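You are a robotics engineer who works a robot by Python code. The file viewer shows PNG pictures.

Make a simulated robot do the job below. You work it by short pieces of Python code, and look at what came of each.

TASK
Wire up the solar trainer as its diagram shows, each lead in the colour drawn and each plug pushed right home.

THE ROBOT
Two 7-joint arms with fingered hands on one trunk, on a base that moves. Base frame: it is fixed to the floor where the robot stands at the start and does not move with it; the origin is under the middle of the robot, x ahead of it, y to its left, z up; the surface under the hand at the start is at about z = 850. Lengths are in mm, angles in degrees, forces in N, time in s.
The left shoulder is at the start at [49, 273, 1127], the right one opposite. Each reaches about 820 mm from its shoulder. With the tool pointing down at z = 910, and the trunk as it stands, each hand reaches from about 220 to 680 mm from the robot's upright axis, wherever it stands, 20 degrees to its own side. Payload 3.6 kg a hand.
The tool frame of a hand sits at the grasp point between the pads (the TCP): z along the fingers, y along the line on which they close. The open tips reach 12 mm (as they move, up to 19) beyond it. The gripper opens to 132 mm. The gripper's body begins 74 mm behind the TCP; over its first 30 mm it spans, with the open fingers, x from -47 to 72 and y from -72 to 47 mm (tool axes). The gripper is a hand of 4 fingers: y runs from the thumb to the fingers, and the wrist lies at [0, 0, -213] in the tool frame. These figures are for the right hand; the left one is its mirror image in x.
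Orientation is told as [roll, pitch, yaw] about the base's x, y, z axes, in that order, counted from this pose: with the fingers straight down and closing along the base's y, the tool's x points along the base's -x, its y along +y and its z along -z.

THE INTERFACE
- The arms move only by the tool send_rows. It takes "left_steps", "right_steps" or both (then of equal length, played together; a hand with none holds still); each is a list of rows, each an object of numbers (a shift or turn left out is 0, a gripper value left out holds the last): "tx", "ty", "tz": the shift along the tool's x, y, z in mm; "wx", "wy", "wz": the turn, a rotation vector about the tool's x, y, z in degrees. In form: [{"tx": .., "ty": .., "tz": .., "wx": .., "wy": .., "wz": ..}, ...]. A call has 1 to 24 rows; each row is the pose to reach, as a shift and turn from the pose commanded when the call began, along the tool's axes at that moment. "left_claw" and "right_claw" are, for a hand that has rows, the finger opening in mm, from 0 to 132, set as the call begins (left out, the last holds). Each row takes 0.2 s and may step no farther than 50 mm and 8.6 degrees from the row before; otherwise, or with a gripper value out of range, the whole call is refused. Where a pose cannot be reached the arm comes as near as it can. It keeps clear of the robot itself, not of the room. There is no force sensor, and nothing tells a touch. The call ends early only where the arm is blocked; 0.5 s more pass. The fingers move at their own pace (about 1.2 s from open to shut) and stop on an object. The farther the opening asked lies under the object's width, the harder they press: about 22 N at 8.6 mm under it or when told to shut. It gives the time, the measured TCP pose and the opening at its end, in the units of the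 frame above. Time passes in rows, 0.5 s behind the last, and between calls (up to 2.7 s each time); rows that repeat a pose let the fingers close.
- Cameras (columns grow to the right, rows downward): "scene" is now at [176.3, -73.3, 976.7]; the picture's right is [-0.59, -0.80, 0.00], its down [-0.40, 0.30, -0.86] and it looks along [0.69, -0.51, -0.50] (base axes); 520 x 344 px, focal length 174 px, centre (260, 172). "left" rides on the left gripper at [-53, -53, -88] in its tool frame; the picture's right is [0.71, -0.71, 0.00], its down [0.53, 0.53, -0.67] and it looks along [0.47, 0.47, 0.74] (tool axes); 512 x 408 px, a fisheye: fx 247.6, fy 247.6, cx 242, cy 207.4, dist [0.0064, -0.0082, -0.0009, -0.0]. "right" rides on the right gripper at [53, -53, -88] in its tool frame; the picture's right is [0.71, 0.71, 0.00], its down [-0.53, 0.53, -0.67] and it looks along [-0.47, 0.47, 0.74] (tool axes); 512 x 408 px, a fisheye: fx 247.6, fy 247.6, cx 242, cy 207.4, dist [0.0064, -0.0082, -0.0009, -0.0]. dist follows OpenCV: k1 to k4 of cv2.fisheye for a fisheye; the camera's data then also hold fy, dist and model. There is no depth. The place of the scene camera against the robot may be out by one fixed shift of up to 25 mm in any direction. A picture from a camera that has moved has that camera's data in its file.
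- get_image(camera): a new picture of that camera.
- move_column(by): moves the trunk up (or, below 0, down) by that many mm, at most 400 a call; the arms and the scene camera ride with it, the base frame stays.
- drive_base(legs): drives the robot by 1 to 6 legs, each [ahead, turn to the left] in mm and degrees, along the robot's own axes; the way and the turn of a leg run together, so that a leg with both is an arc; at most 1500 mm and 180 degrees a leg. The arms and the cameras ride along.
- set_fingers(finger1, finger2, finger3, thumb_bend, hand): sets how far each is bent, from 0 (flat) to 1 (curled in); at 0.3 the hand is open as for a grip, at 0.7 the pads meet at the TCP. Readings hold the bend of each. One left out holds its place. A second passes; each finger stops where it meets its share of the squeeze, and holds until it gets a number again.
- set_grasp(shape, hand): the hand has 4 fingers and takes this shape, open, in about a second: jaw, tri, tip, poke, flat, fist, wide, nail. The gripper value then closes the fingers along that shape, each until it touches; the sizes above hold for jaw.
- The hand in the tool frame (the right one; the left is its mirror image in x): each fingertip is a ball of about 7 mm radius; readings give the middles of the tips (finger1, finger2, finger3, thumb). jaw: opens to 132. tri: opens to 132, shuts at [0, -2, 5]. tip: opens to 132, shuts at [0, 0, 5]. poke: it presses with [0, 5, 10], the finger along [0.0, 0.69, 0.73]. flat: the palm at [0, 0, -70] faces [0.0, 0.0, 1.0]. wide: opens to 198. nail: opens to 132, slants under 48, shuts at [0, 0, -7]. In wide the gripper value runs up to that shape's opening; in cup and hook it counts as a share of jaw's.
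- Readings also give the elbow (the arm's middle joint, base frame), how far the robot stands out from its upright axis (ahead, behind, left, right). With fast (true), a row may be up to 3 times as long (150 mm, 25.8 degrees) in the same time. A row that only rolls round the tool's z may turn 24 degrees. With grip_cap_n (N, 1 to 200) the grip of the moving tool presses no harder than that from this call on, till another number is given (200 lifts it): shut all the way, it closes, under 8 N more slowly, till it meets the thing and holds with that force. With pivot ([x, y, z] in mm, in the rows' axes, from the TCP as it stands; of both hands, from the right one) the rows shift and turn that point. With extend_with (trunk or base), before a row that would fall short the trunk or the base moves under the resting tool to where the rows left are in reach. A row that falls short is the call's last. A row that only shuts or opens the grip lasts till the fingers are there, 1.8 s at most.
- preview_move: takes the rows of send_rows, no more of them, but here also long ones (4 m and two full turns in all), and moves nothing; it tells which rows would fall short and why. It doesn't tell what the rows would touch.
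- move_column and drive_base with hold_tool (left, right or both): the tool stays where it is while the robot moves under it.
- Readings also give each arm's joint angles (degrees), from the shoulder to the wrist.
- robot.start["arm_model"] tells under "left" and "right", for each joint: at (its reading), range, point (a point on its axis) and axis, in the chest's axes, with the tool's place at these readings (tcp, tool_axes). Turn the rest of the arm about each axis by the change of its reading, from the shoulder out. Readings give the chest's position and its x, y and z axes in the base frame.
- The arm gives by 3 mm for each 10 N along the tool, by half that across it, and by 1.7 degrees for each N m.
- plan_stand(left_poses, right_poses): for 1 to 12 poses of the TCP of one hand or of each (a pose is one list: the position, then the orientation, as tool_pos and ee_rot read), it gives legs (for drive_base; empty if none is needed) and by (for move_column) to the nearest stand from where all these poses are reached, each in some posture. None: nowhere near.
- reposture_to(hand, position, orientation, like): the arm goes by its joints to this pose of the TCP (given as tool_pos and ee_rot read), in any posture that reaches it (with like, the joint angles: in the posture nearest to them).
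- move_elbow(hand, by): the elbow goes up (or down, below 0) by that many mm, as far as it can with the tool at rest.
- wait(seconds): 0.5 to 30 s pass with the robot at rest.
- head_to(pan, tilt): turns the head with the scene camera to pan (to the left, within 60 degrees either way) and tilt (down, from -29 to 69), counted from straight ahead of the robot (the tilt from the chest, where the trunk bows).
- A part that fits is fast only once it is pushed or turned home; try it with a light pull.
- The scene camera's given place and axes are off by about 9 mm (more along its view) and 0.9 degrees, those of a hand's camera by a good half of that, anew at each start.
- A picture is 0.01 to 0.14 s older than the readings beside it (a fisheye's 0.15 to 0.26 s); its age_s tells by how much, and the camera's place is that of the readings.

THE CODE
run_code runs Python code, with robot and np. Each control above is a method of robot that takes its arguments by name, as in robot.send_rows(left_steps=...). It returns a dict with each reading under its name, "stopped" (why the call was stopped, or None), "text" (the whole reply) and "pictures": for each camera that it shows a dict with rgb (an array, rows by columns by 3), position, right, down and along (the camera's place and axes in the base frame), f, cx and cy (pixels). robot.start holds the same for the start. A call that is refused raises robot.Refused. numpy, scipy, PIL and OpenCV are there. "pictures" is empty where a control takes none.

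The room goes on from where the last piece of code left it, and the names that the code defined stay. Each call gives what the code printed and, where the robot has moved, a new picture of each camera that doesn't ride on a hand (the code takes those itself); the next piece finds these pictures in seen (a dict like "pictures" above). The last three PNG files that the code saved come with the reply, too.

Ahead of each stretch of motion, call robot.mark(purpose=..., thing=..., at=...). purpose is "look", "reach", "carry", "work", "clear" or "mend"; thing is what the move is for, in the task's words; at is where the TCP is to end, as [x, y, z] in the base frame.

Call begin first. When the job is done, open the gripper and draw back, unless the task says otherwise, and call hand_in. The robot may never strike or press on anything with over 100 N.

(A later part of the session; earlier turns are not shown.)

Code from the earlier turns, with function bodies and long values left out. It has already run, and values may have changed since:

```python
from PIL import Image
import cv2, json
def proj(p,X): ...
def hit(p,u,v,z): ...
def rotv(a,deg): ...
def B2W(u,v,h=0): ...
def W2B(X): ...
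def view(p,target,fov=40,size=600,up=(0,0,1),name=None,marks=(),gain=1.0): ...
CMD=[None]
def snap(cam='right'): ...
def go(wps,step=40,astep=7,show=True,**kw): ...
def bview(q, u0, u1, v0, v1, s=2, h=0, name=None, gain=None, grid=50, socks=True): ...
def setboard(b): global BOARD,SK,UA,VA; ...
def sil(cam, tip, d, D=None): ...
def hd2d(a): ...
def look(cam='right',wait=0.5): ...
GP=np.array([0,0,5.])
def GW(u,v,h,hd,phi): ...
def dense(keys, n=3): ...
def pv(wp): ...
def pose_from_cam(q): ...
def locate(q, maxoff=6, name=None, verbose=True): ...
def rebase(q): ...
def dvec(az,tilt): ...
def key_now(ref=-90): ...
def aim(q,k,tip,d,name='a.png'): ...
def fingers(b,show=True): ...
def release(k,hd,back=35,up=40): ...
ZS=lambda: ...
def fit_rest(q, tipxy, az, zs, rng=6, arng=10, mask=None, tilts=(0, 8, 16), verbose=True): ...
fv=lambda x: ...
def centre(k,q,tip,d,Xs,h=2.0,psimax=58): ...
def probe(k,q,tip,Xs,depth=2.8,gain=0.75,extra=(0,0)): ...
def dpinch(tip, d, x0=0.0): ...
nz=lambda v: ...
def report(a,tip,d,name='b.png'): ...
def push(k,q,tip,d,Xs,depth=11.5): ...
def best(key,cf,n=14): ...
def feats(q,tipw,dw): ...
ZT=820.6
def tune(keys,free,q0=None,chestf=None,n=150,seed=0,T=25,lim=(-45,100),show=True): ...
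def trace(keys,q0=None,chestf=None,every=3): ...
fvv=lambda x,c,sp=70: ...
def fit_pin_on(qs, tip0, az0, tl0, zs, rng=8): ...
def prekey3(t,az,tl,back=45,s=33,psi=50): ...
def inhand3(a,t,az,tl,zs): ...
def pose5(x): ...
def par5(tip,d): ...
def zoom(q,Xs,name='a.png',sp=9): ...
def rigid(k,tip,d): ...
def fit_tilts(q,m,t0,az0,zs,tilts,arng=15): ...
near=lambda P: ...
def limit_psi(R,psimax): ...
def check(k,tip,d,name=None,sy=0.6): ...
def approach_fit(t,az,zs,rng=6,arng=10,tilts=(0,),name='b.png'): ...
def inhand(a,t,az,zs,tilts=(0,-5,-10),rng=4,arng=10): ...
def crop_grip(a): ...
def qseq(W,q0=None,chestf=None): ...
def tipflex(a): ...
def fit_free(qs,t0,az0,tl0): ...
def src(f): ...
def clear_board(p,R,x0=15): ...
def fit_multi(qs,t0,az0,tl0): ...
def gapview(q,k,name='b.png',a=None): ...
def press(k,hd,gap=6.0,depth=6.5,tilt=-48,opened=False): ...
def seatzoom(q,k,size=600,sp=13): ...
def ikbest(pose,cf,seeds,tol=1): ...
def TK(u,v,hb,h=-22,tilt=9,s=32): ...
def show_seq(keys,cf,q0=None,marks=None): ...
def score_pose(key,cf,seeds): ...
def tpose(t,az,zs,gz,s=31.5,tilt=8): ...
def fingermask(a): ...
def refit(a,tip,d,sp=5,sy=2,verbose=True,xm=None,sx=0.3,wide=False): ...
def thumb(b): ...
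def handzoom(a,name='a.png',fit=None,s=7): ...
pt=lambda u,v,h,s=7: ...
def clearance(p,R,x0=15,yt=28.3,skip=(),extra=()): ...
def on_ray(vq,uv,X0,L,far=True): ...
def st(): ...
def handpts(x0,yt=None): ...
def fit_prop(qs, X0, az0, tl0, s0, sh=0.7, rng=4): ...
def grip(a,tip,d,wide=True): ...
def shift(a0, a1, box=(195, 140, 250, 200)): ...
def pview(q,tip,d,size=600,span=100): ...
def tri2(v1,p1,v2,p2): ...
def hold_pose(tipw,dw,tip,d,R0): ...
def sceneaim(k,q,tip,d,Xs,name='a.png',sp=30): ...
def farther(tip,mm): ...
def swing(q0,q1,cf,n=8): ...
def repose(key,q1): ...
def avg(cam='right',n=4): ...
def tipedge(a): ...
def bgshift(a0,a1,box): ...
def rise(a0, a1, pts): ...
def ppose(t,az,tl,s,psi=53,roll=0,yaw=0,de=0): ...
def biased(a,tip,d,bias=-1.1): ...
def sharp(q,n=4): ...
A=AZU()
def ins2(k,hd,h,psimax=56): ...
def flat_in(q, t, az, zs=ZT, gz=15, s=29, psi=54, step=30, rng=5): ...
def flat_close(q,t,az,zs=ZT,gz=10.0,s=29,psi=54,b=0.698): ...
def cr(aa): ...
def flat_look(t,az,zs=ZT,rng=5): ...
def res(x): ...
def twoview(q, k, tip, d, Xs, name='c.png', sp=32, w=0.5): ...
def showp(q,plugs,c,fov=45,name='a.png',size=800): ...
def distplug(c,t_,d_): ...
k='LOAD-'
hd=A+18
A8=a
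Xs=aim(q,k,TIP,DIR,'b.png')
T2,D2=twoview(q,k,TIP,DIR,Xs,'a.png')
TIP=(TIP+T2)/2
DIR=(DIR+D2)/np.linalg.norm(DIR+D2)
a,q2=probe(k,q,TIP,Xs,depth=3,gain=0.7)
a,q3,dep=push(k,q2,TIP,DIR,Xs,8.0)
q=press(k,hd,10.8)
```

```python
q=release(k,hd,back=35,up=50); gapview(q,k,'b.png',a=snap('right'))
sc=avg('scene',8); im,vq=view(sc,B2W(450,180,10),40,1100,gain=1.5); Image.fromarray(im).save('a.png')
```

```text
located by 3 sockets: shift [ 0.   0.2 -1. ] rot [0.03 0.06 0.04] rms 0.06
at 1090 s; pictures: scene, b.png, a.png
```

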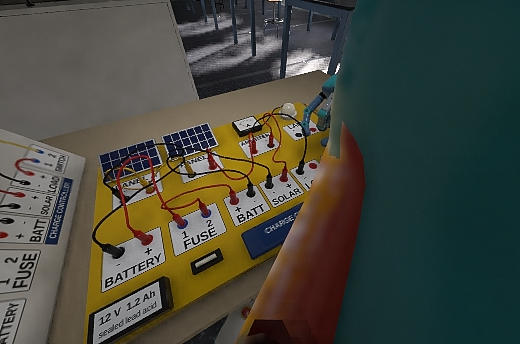

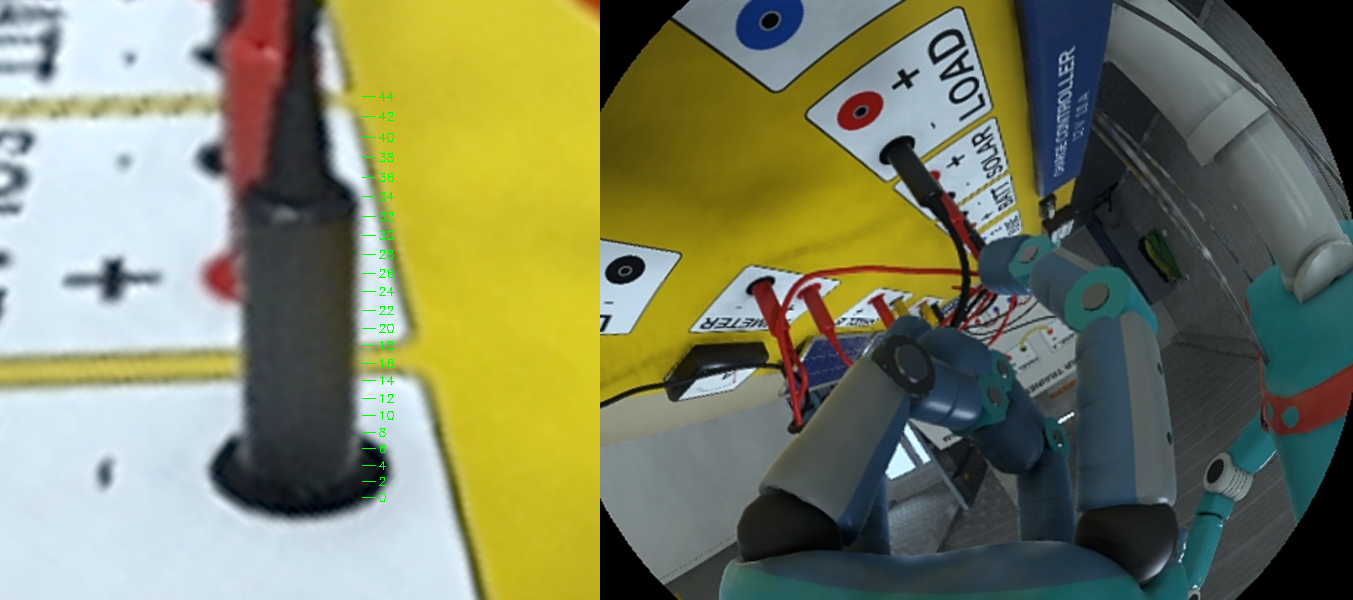

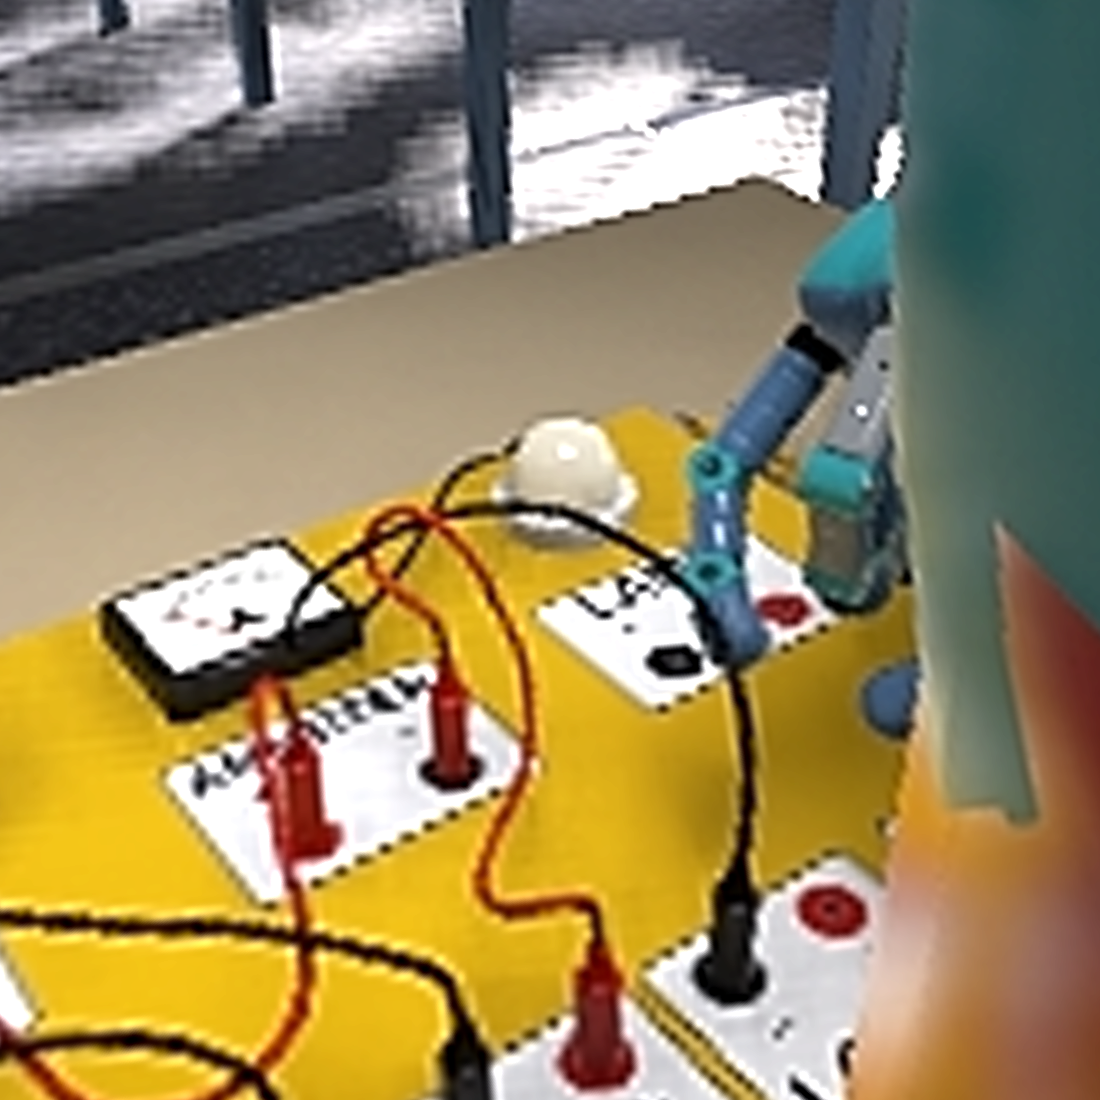

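```python
k0=key_now(-90); print(np.round(k0))
K=[k0,(465,60,120,A+20,76),(515,200,110,A+24,48),(520,278,50,A+26,32)]
wp=dense(K); print(min((clearance(p_,R_,x0=20)[0] for p_,R_ in wp),key=lambda t:t[1][0]))
if pv(wp):
    robot.mark(purpose="reach",thing="black lead (L- to LOAD-), second plug",at=list(GW(530,275,-20,A+25,30)[0].round()))
    go(wp,astep=7.5); a=look(); q=locate(sharp(a)); A0=q
    bview(q,400,700,150,420,s=3.5,h=ZT-BOARD[2]+5.7,name='a.png'); Image.fromarray(cv2.resize(q['rgb'],None,fx=2,fy=2,interpolation=cv2.INTER_CUBIC)).save('b.png')
```

```text
[409.  10.  81. -87.  93.]
('lamp', (33.5, 'f2'))
  preview 11 rows: every row is in reach
t 1095.4 stop None pos [434.8, -552.8, 905.1] [-12.9, -0.2, 11.5] q [13.4, 80.8, -43.6, 89.6, -113.6, 63.9, 113.5] elb [191.3, -597.4, 1262.2] chest [-62.8, -67.6, 1323.8] [-67.5, -67.4, 17.8]
  meas-cmd [ 2.1  0.4 -0.2] [ 0.1 -0.2  0.1]
located by 2 sockets: shift [-0.1  0.   0.5] rot [-0.    0.02  0.02] rms 0.04
at 1096 s; pictures: scene, a.png, b.png
```

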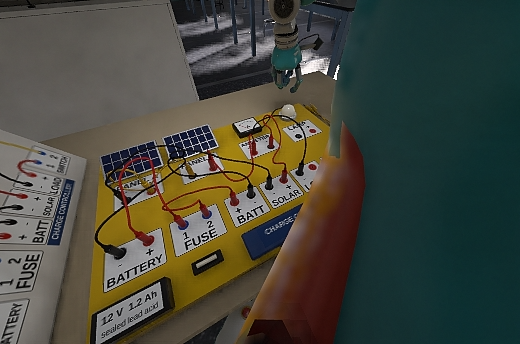

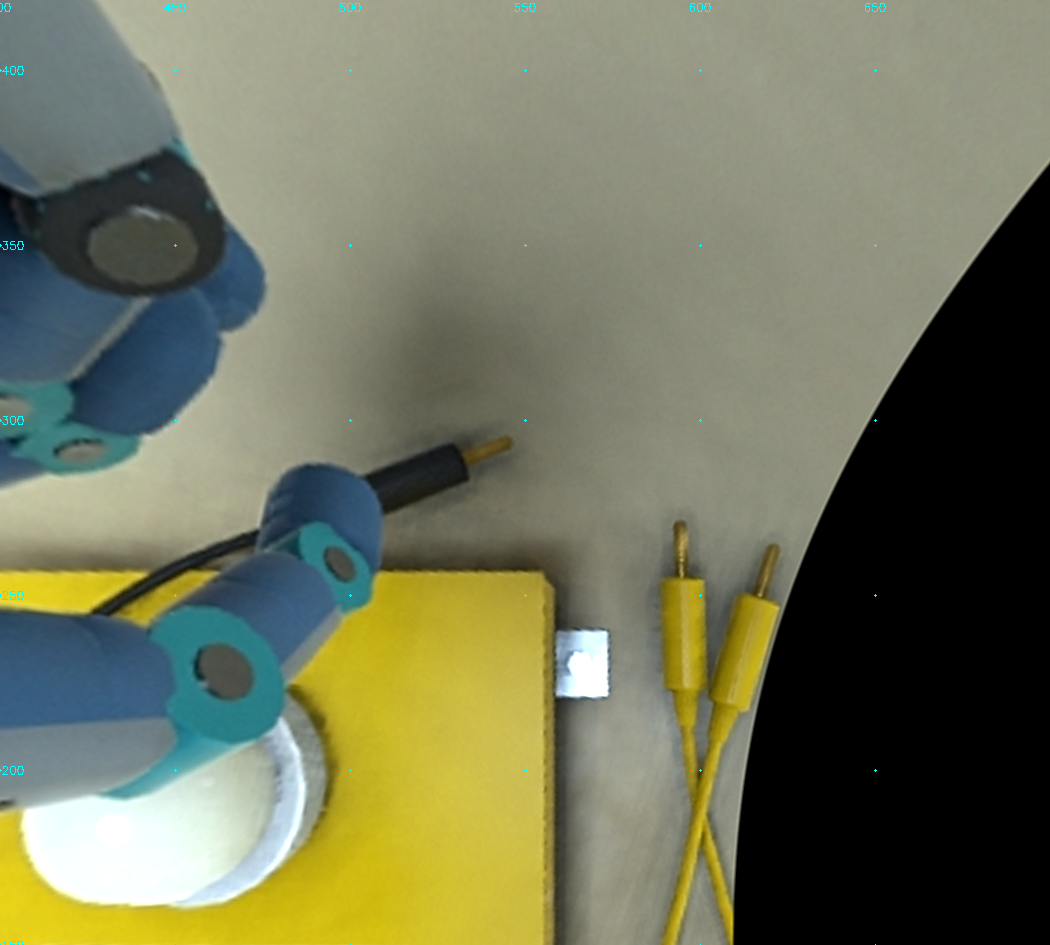

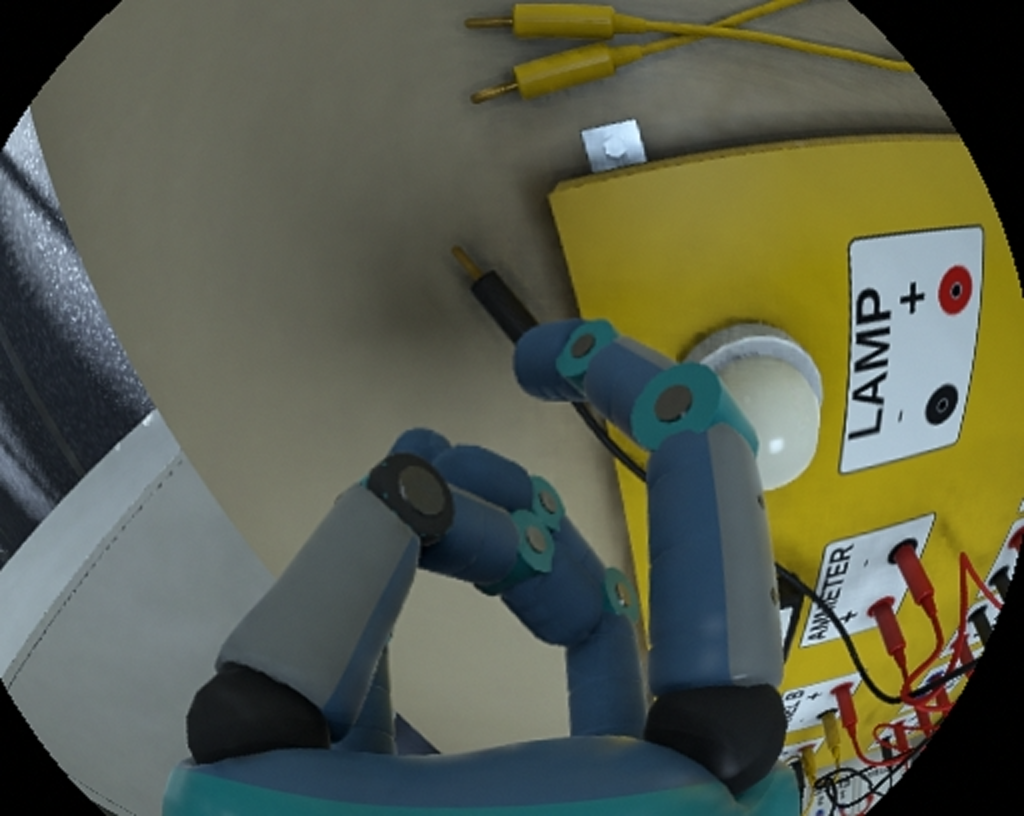

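```python
m=fingermask(a); t,az,tl=fit_pin_on([(q,m,1.0)],hit(q,228,123,ZT+2),A+22,14,ZT,rng=3); B1=q; m1=m
showp(q,[(t,az,tl)],t-30*dvec(az,tl),35)
tl=14
for s in (25,28):
    for psi in (60,66,72):
        for yaw in (-8,0,8):
            for roll in (0,-8,8):
                p_,R_=ppose(t,az,tl,s,psi=psi,yaw=yaw,roll=roll,de=0.8); c=dict(clearance(p_,R_,x0=13.5))
                if roll==0 or yaw==0: print(s,psi,yaw,roll,'G',round((p_+R_@GP)[2]-ZT,1),'board',c.get('board'),'table',c.get('table'))
```

```text
tip [545.4 295.2 -27.6] heading 20.6 tilt -3.7 score 52.2
25 60 -8 0 G 9.0 board (-5.0, 'f1') table (1.1, 'f3')
25 60 0 0 G 9.0 board (-5.3, 'f1') table (1.6, 'f1')
25 60 0 -8 G 9.0 board (-1.5, 'f1') table (-0.3, 'f3')
25 60 0 8 G 9.0 board (-8.8, 'f1') table (-0.3, 'f1')
25 60 8 0 G 9.0 board (-5.7, 'f1') table (1.1, 'f1')
25 66 -8 0 G 9.0 board (-4.4, 'f1') table (1.1, 'f3')
25 66 0 0 G 9.0 board (-4.5, 'f1') table (1.6, 'f1')
25 66 0 -8 G 9.0 board (-0.5, 'f1') table (-0.3, 'f3')
25 66 0 8 G 9.0 board (-8.4, 'f1') table (-0.3, 'f1')
25 66 8 0 G 9.0 board (-4.9, 'f1') table (1.1, 'f1')
25 72 -8 0 G 9.0 board (-3.8, 'f1') table (1.1, 'f3')
25 72 0 0 G 9.0 board (-3.8, 'f1') table (1.5, 'f1')
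25 72 0 -8 G 9.0 board (0.4, 'f1') table (-0.3, 'f3')
25 72 0 8 G 9.0 board (-8.1, 'f1') table (-0.3, 'f1')
25 72 8 0 G 9.0 board (-4.1, 'f1') table (1.1, 'f1')
28 60 -8 0 G 9.8 board (-5.8, 'f1') table (1.8, 'f3')
28 60 0 0 G 9.8 board (-6.3, 'f1') table (2.3, 'f1')
28 60 0 -8 G 9.8 board (-1.9, 'f1') table (0.5, 'f3')
28 60 0 8 G 9.8 board (-8.3, 'f1') table (0.5, 'f1')
28 60 8 0 G 9.8 board (-6.0, 'f1') table (1.8, 'f1')
28 66 -8 0 G 9.8 board (-5.1, 'f1') table (1.8, 'f3')
28 66 0 0 G 9.8 board (-5.5, 'f1') table (2.3, 'f1')
28 66 0 -8 G 9.8 board (-0.9, 'f1') table (0.5, 'f3')
28 66 0 8 G 9.8 board (-8.1, 'f1') table (0.5, 'f1')
28 66 8 0 G 9.8 board (-5.0, 'f1') table (1.8, 'f1')
28 72 -8 0 G 9.8 board (-4.5, 'f1') table (1.8, 'f3')
28 72 0 0 G 9.8 board (-4.7, 'f1') table (2.3, 'f1')
28 72 0 -8 G 9.8 board (-0.1, 'f1') table (0.4, 'f3')
28 72 0 8 G 9.8 board (-7.6, 'f1') table (0.4, 'f1')
28 72 8 0 G 9.8 board (-4.0, 'f1') table (1.8, 'f1')
at 1096 s; pictures: a.png
```

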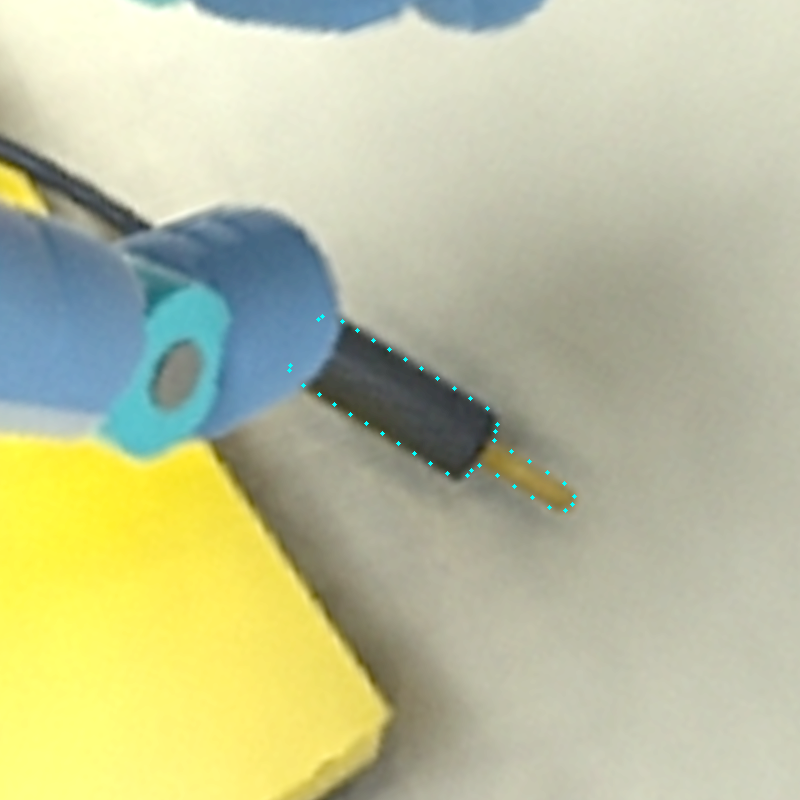

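```python
f_,t,az,tl=fit_rest(q,t,az+3,ZT,rng=2,arng=5,mask=m,tilts=(12,)); print(W2B(t).round(1),az-A)
rebase(q); p_,R_=ppose(t,az,tl,27,psi=63,yaw=3,de=16); p_=p_-8*R_[:,0]; print(clearance(p_,R_,x0=20))
go([(p_,R_)],step=18,show=False); a=look(); q=locate(sharp(a)); m=fingermask(a); B2=q
t,az,tl=fit_pin_on([(q,m,1.0),(B1,m1,1.0)],t,az,tl,ZT,rng=2); t4,az4,tl4=fit_free([(q,m,1.0),(B1,m1,1.0)],t,az,tl)
showp(q,[(t,az,tl)],t-35*dvec(az,tl),50)
for off,de,s in ((8.5,6,26),(10,3,27),(12,0.8,27),(14,0.8,27)):
    p_,R_=ppose(t,az,tl,s,psi=63,yaw=5,de=de); p_=p_-off*hd2d(az-90); print(off,de,clearance(p_,R_,x0=20),round((p_+R_@GP)[2]-ZT,1))
```

```text
fit by tilt [(12, 51.2)]
[545.7 295.4 -27.6] 26.219895081806087
[('board', (4.2, 'f1')), ('table', (15.9, 'f1')), ('lamp', (26.7, 'palm'))]
no sockets seen
  tip [545.3 295.  -28.3] heading 27.2 tilt 14.9 score 89.1
  two-view: tip [546.1 294.4 -25.9] heading 26.4 tilt 12.4 axis over table at s=32 10.8 score 90.1
8.5 6 [('board', (-1.4, 'f1')), ('table', (6.1, 'f1')), ('lamp', (21.6, 'palm'))] 14.0
10 3 [('board', (-2.0, 'f1')), ('table', (3.4, 'f1')), ('lamp', (19.5, 'palm'))] 11.4
12 0.8 [('board', (-2.5, 'f1')), ('table', (1.3, 'f1')), ('lamp', (18.7, 'palm'))] 9.2
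14 0.8 [('board', (-1.0, 'f1')), ('table', (1.3, 'f1')), ('lamp', (19.7, 'palm'))] 9.2
at 1098 s; pictures: scene, a.png
```

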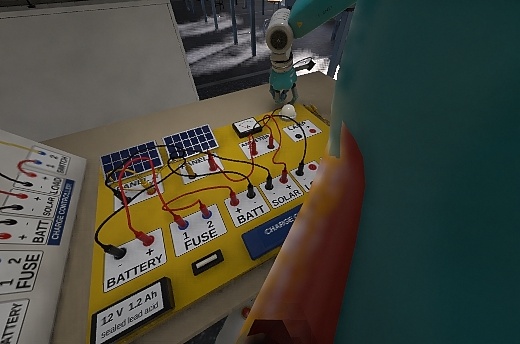

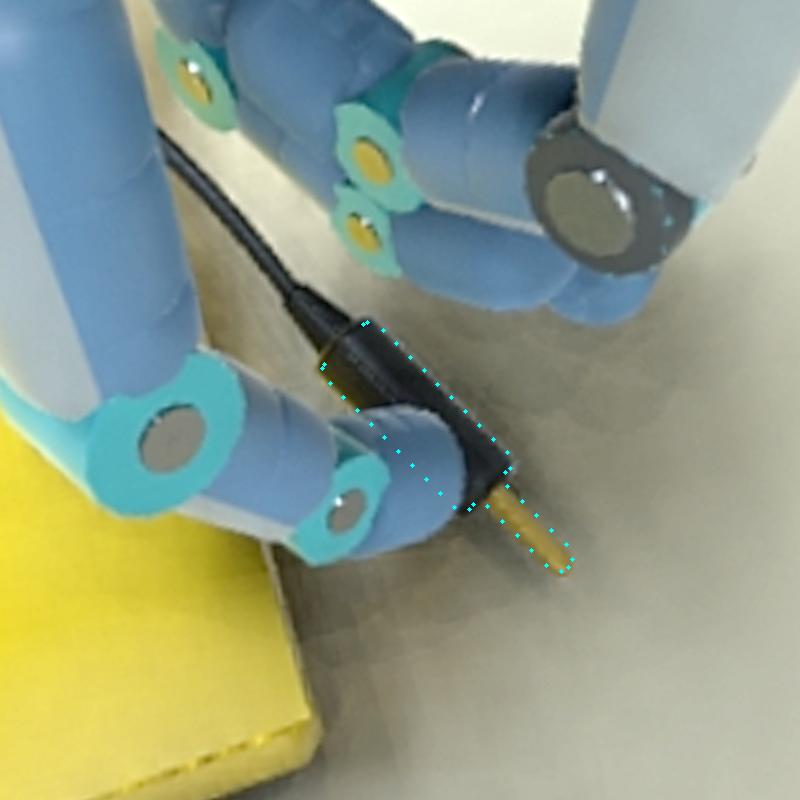

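```python
t,az,tl=(t+t4)/2,(az+az4)/2,13.7
def side(off,de,roll,yaw,s=27.5,psi=62):
    p_,R_=ppose(t,az,tl,s,psi=psi,yaw=yaw,de=de); p_=p_-off*hd2d(az-90); c=p_+R_@[22,0,4]; Rr=rotv(dvec(az,tl),roll); return c+Rr@(p_-c),Rr@R_
wp=[side(8.5,11,-6,2),side(9,6,-6,3),side(13.5,2.5,-2.5,6),side(17,0.4,0,8)]
for p_,R_ in wp: print(clearance(p_,R_,x0=20)[:2],round((p_+R_@GP)[2]-ZT,1))
rebase(q); go(wp,step=5,astep=4,show=False); a=look(); q=locate(sharp(a)); m=fingermask(a); B3=q
t,az,tl=fit_pin_on([(q,m,1.0)],t+8*hd2d(az+90),az+4,tl,ZT,rng=4)
pos,R=pose_from_cam(q); T1,D1=R.T@(t-pos),R.T@dvec(az,tl); print(par5(T1,D1).round(1),'G',round((pos+R@GP)[2]-ZT,1),'give',(pos-CMD[0][0]).round(1)); report(a,T1,D1)
```

```text
[('board', (2.9, 'f1')), ('table', (8.4, 'f3'))] 17.7
[('board', (0.7, 'f1')), ('table', (3.6, 'f3'))] 12.9
[('board', (0.6, 'f1')), ('table', (2.9, 'f3'))] 10.8
[('board', (0.8, 'f1')), ('table', (1.5, 'f1'))] 9.7
no sockets seen
  tip [536.4 306.9 -28.6] heading 38.2 tilt 24.5 score 31.7
[26.  -2.2  6.7 51.2 -2.6] G 10.3 give [-0.3  1.2  0.6]
  along 25.7 offset x 6.7 dpinch 12.0 psi 51.0 tips [17.1, 0.3, 3.9] [-20.5, 1.2, 5.4] half 18.8
at 1100 s; pictures: scene, b.png
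```

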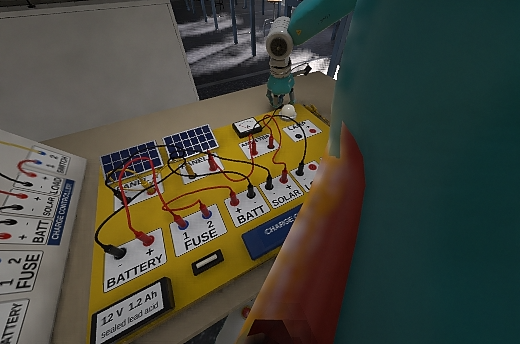

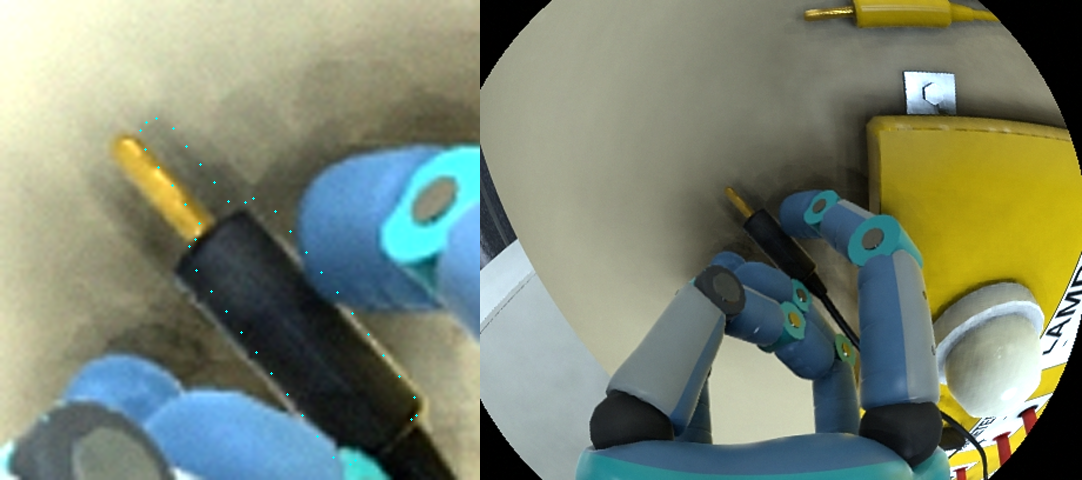

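```python
t0_=hit(q,180+118/4,125+138/4,ZT+1.6); print(W2B(t0_))
t,az,tl=fit_pin_on([(q,m,1.0)],t0_,A+40,14,ZT,rng=1.5); f_,t3,az3,tl3=fit_rest(q,t0_,A+38,ZT,rng=2,arng=5,mask=m,tilts=(4,8,12)); t4,az4,tl4=fit_free([(q,m,1.0)],t,az,tl)
for tt,aa,ll in ((t,az,tl),(t3,az3,tl3),(t4,az4,tl4)):
    T1,D1=R.T@(tt-pos),R.T@dvec(aa,ll); print(par5(T1,D1).round(1),round(dpinch(T1,D1),1))
T1,D1=R.T@(t-pos),R.T@dvec(az,tl); report(a,T1,D1)
```

```text
[534.7781973  310.67589677 -28.26211968]
  tip [534.4 310.8 -28.4] heading 40.3 tilt 16.0 score 44.2
  fit by tilt [(4, 43.7), (8, 43.5), (12, 43.5)]
  two-view: tip [534.6 310.6 -27.8] heading 41.0 tilt 17.0 axis over table at s=32 11.4 score 44.2
[26.7  1.3  3.5 59.6 -5.1] 8.4
[26.2  3.8  2.3 71.9  1.3] 8.4
[26.5  0.3  4.  58.6 -5.6] 8.5
  along 26.4 offset x 3.5 dpinch 8.4 psi 60.0 tips [17.1, 0.3, 3.9] [-20.5, 1.2, 5.4] half 18.8
at 1100 s; pictures: b.png
```

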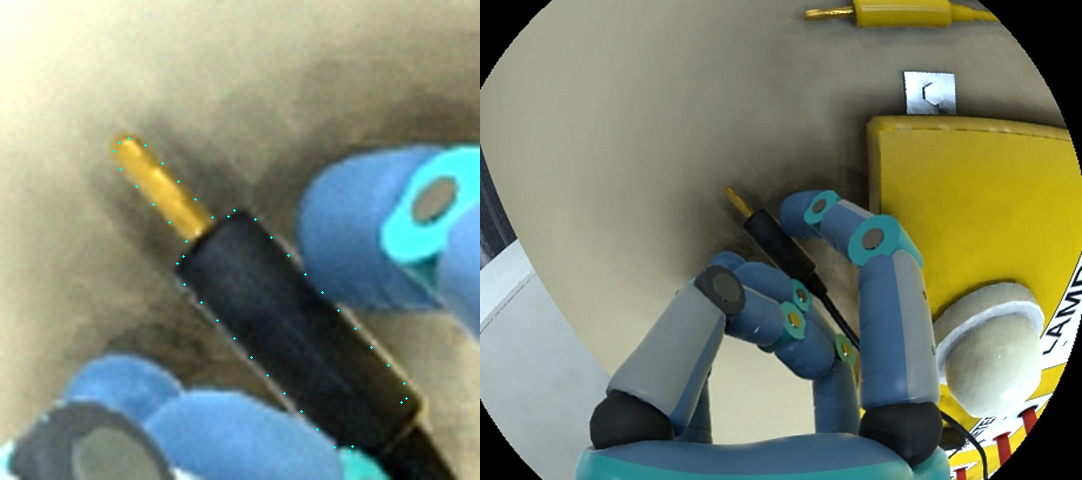

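```python
for off,yw,s in ((6,4,28),(7.5,6,28),(9,8,28)):
    p_,R_=ppose(t,az,tl,s,psi=60,yaw=yw,de=0.0); p_=p_-off*hd2d(az-90); print(off,yw,clearance(p_,R_,x0=20)[:2],clearance(p_,R_,x0=11)[:2],round((p_+R_@GP)[2]-ZT,1))
print('now',clearance(pos,R,x0=20)[:2])
```

```text
6 4 [('table', (1.4, 'f1')), ('board', (3.1, 'f2'))] [('table', (1.6, 'f1')), ('board', (3.1, 'f2'))] 9.2
7.5 6 [('table', (1.2, 'f1')), ('board', (3.1, 'f2'))] [('table', (1.4, 'f1')), ('board', (3.1, 'f2'))] 9.2
9 8 [('table', (1.0, 'f1')), ('board', (3.1, 'f2'))] [('table', (1.3, 'f1')), ('board', (3.1, 'f2'))] 9.2
now [('board', (0.6, 'f1')), ('table', (2.1, 'f1'))]
at 1100 s; pictures: none, as the robot has not moved
```

```python
p_,R_=ppose(t,az,tl,28,psi=62,yaw=4,de=0.0); p_=p_-6.5*hd2d(az-90)
CMD[0]=(pos,R); go([(p_,R_)],step=4,astep=5,show=False); B3=snap('right'); st()
fingers(0.686); a=avg('right',3); print(tipedge(a)); TIP,DIR=grip(a,*pose5([27.5,0.5,0,62,0])); A7=a
Image.fromarray(np.hstack([cr(A8),cr(B3),cr(a)])).save('a.png')
```

```text
[[19.9, 0.2, 5.0], [-0.5, -4.7, -21.9], [-20.5, 1.2, 5.4], [-0.1, 23.2, -37.6]] [0.62, 0.86, 0.62, 1.0]
  tips [10.5, -0.4, 5.8] [-10.5, -0.4, 6.3]
(250, 322)
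  refit along,delta,x,psi,yaw [27.8 -0.7  0.1 67.4 -0.6] tip [ -0.2 -26.   15. ] score 34.0
  along 27.8 offset x 0.1 dpinch -0.5 psi 67.0 tips [10.5, -0.4, 5.8] [-10.5, -0.4, 6.3] half 10.5
at 1103 s; pictures: scene, b.png, a.png
```

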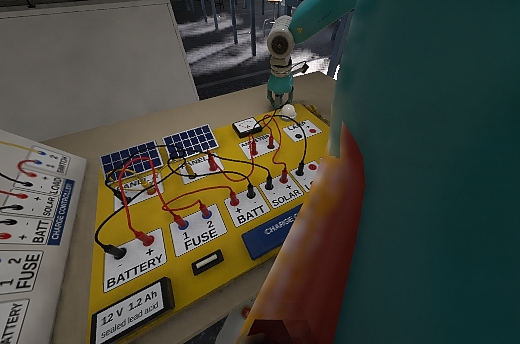

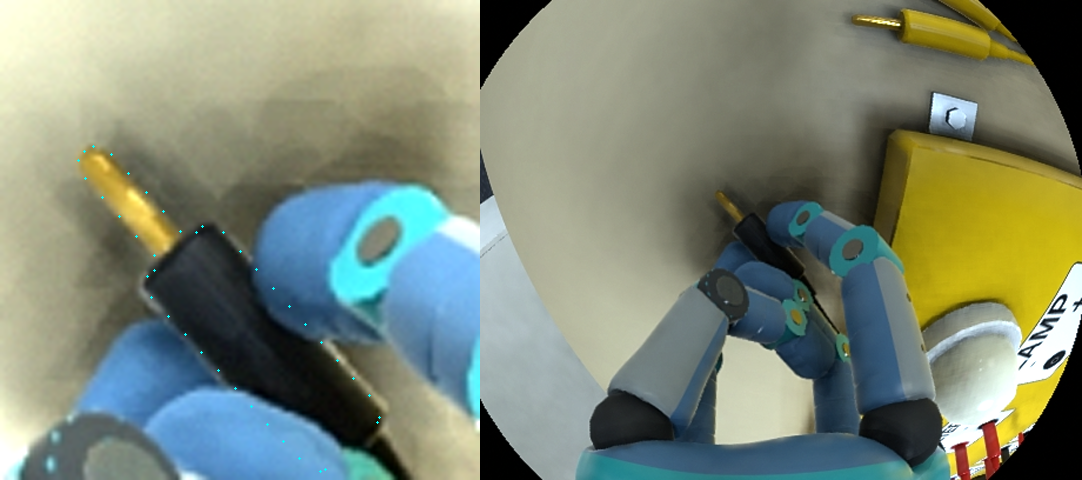

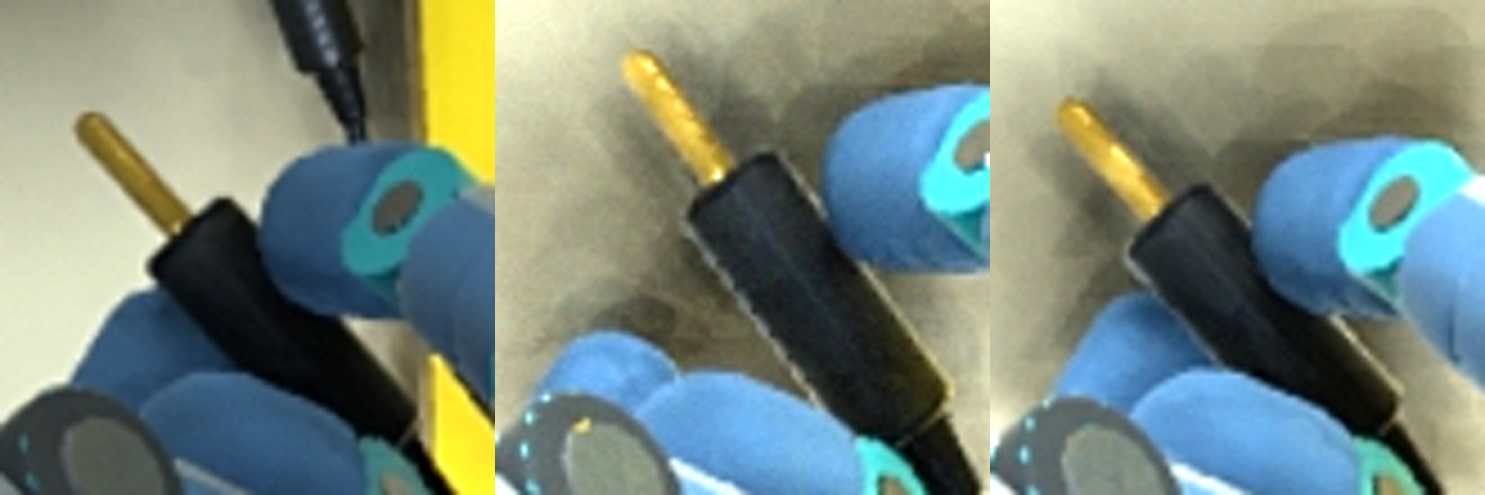

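```python
k='L-'; hd=A-2
for hb in (-20,-10,0,10): print(hb,clearance(*ins2(k,A+hb,-7,55),x0=11))
rebase(locate(a,verbose=False)); k0=key_now(-60); print(np.round(k0))
robot.mark(purpose="carry",thing="black plug to L-",at=list(ins2(k,hd,0)[0].round()))
go(dense([k0,(k0[0],k0[1]+1,k0[2]+22,k0[3],k0[4]+1),(515,285,45,k0[3]-4,42)]),step=11,astep=4,show=False); a=avg('right',2); print(tipedge(a),shift(A7,a)); T1,D1=grip(a,TIP,DIR); A8=a
```

```text
-20 [('board', (8.5, 'camera')), ('lamp', (29.0, 'f3')), ('table', (38.3, 'camera'))]
-10 [('board', (8.5, 'camera')), ('lamp', (22.9, 'f3')), ('table', (38.3, 'camera'))]
0 [('board', (8.5, 'camera')), ('lamp', (18.1, 'f3')), ('table', (38.3, 'camera'))]
10 [('board', (8.5, 'camera')), ('lamp', (12.3, 'f3')), ('table', (38.3, 'camera'))]
[509. 298. -22. -60.  33.]
(243, 325) [-0.84  1.91]
  refit along,delta,x,psi,yaw [27.8 -1.8  0.3 68.9 -2.2] tip [ -0.8 -26.5  13.3] score 50.1
  along 27.8 offset x 0.3 dpinch -1.3 psi 69.0 tips [10.1, 0.2, 4.5] [-10.0, -0.4, 4.8] half 10.05
at 1105 s; pictures: scene, b.png
```

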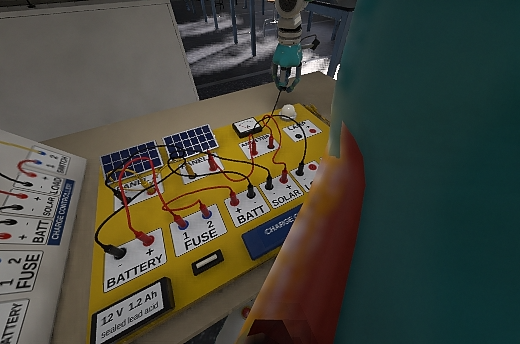

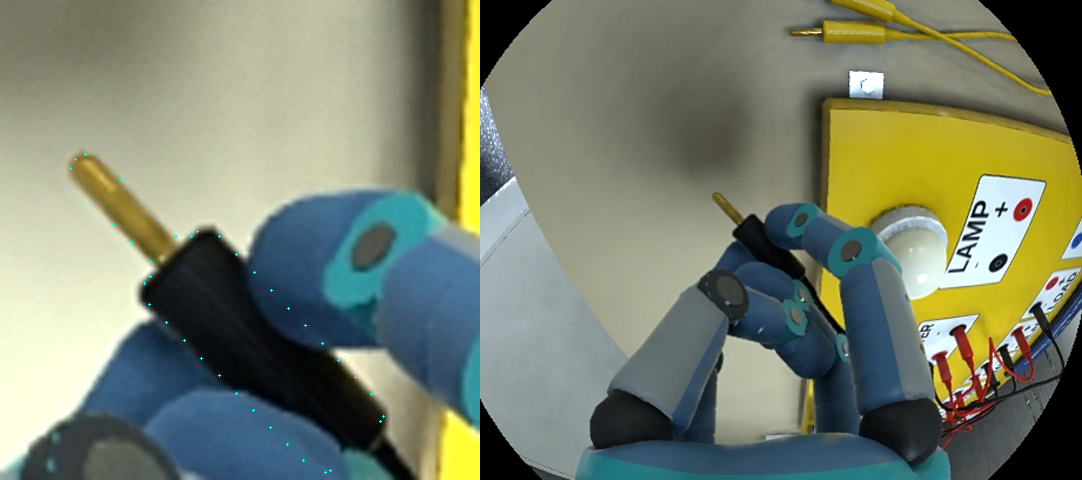

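```python
TIP,DIR=(TIP+T1)/2,(DIR+D1)/np.linalg.norm(DIR+D1); k0=key_now(-60); hd=A+0
K=[k0,(515,240,100,A+30,56),(500,160,105,A+15,78),(465,115,68,A+3,95),(456,110,52,hd,99)]
wp=dense(K)+[ins2(k,hd,14,55)]
print(min((clearance(p_,R_,x0=11)[0] for p_,R_ in wp),key=lambda t:t[1][0]))
if pv(wp):
    go(wp,step=20,astep=5); a=look(); print(tipedge(a)); q=locate(sharp(a)); T1,D1=grip(a,TIP,DIR,wide=False); Xs=aim(q,k,T1,D1,'a.png'); T2,D2=twoview(q,k,T1,D1,Xs)
```

```text
('lamp', (22.0, 'f3'))
  preview 12 rows: every row is in reach
t 1108.5 stop None pos [287.2, -446.1, 892.9] [55.2, 1.3, -14.4] q [-28.0, 77.0, -25.4, 89.4, -18.2, 46.1, 50.5] elb [72.5, -637.5, 1248.8] chest [-62.9, -67.2, 1318.3] [-67.5, -67.4, 17.8]
  meas-cmd [-1.1 -2.3 -1.2] [ 0.2 -0.   0.2]
(242, 325)
located by 3 sockets: shift [-0.6 -0.3  0.7] rot [-0.04  0.01  0.06] rms 0.03
  refit along,delta,x,psi,yaw [28.1 -2.4  0.1 70.2 -1.3] tip [ -0.6 -27.2  12.3] score 45.2
  along 28.1 offset x 0.1 dpinch -2.2 psi 70.0 tips [10.1, 0.2, 4.5] [-10.0, -0.4, 4.8] half 10.05
pin - hole [-1.3  -3.01 13.99] lean [ -3.6 -14.4]
  two views [28.  -2.2 -0.  70.5 -1.2] pin-hole [-1.2 -2.9 14.1] lean [ -3.8 -14.6]
at 1109 s; pictures: scene, b.png, a.png, c.png
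```

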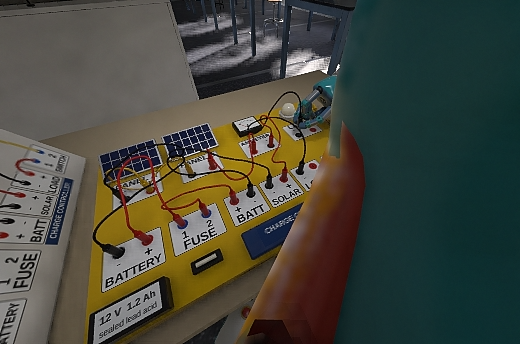

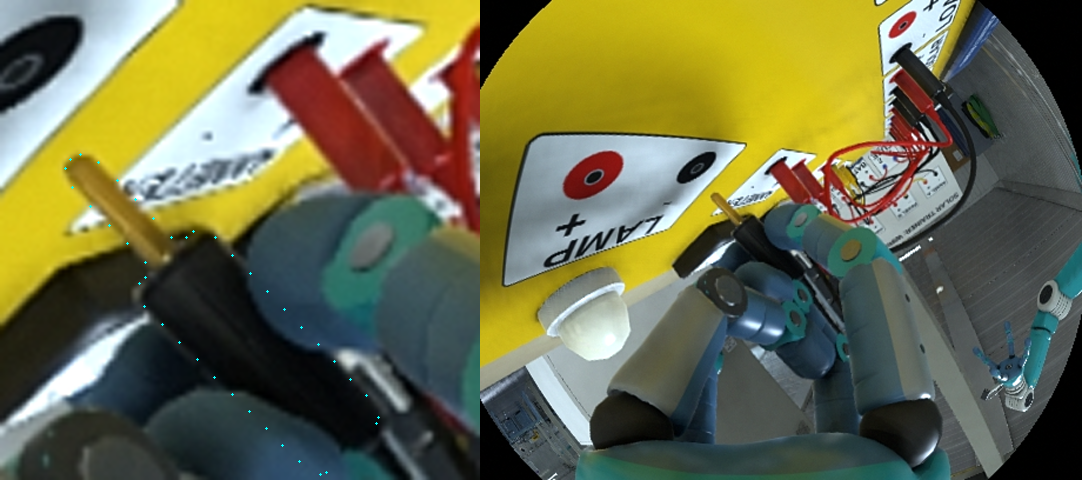

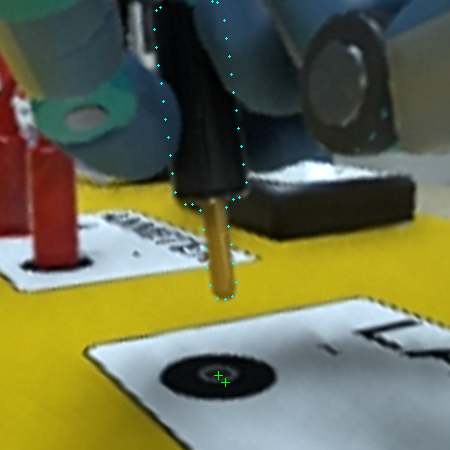

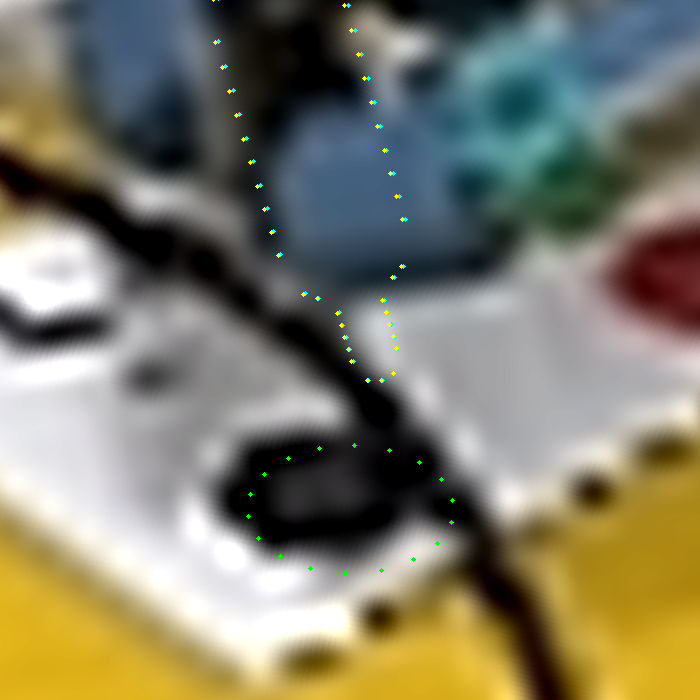

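```python
TIP=farther(T1,1.0); DIR=0.6*D1+0.4*DIR; DIR/=np.linalg.norm(DIR); print(par5(TIP,DIR).round(1))
centre(k,q,TIP,DIR,Xs,2.9,psimax=58)
a=look(); q=locate(sharp(a)); Xs=aim(q,k,TIP,DIR,'b.png'); print(W2B(q['position']).round(1))
sc=avg('scene',10); sc['position']=sc['position']+[-3.0,0.2,0]; sc={k_:v for k_,v in sc.items() if not isinstance(k_,tuple)}
im,vq=view(sc,Xs+[0,0,12],2*np.degrees(np.arctan(35/np.linalg.norm(Xs-sc['position']))),700,gain=1.5); im0=im.copy(); pos,R=pose_from_cam(q)
for u,v in proj(vq,sil(sc['position'],pos+R@TIP,R@DIR)[0]): cv2.circle(im,(int(round(u)),int(round(v))),2,(0,255,255),-1)
for th in np.radians(np.arange(0,360,20)):
    u,v=proj(vq,Xs+9.4*np.array([np.cos(th),np.sin(th),0])); cv2.circle(im,(int(round(u)),int(round(v))),2,(0,255,0),-1)
Image.fromarray(np.hstack([im0,im])).save('a.png')
```

```text
[28.1 -1.9 -0.4 69.4 -1.4]
located by 3 sockets: shift [-0.7 -0.2 -0.6] rot [-0.03  0.01  0.03] rms 0.05
pin - hole [ 0.43 -0.61  3.18] lean [ -2.5 -11. ]
[550.4  55.3  31.4]
at 1111 s; pictures: scene, b.png, a.png
```

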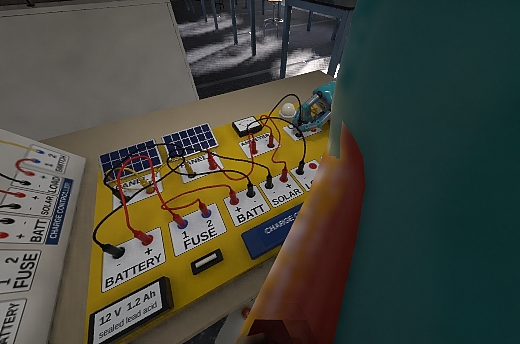

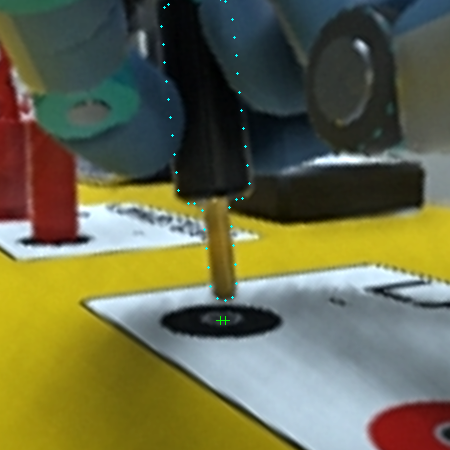

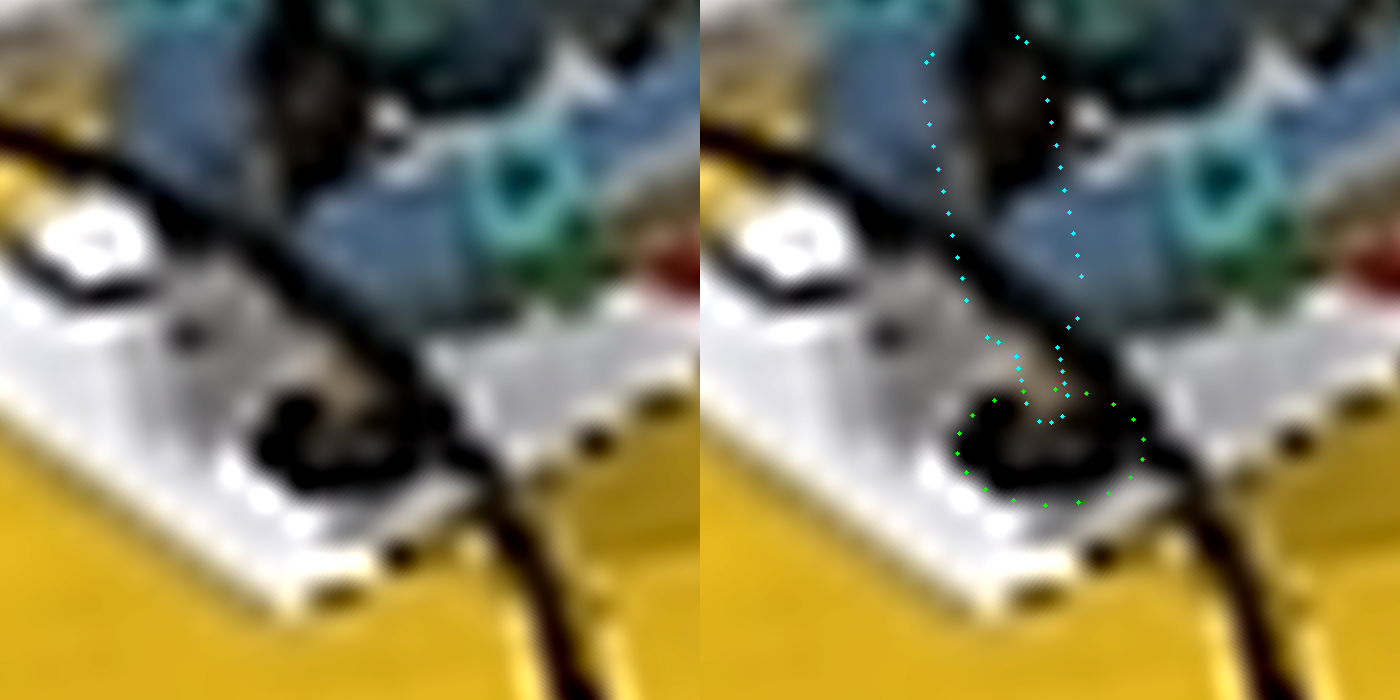

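```python
d=DIR; a,q2=probe(k,q,TIP,Xs,depth=3,gain=0.6)
```

```text
located by 3 sockets: shift [ 0.7  0.1 -0.9] rot [-0.04 -0.04  0.04] rms 0.05
  pin - hole if rigid [-0.5  0.1 -3.3] tips [10.1, 0.2, 4.5] [-10.0, -0.4, 4.8]
at 1112 s; pictures: scene, b.png
```

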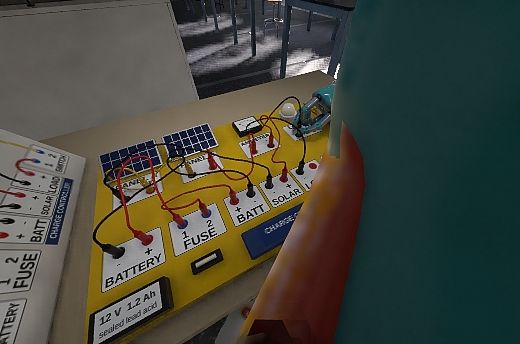

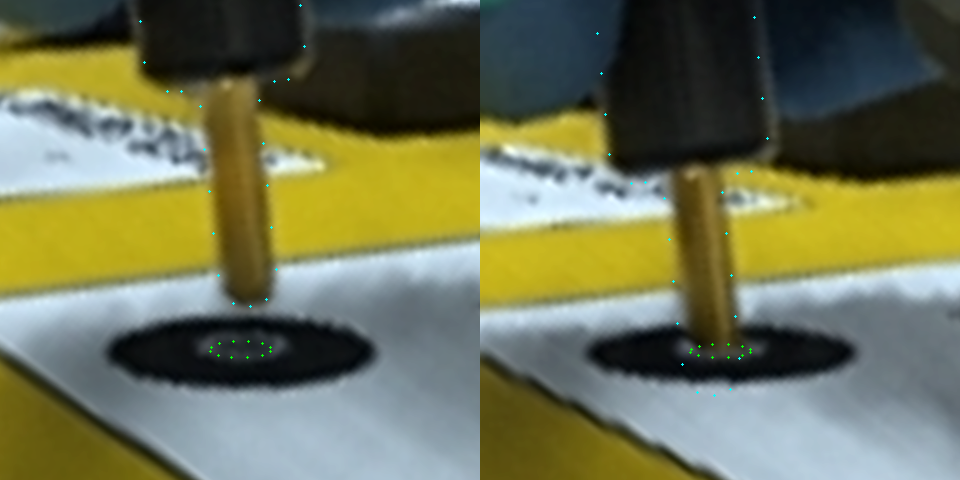

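```python
a,q3,dep=push(k,q2,TIP,DIR,Xs,7.3); gapview(q3,k,'a.png',a=a)
```

```text
straighten by [-0.6 -4.7  0. ]
located by 3 sockets: shift [-1.1 -0.9 -1.1] rot [-0.    0.    0.08] rms 0.06
  depth if rigid 6.3 tips [10.1, 0.2, 4.5] [-10.0, -0.4, 4.8] camera [553.  55.  22.]
at 1114 s; pictures: scene, b.png, a.png
```

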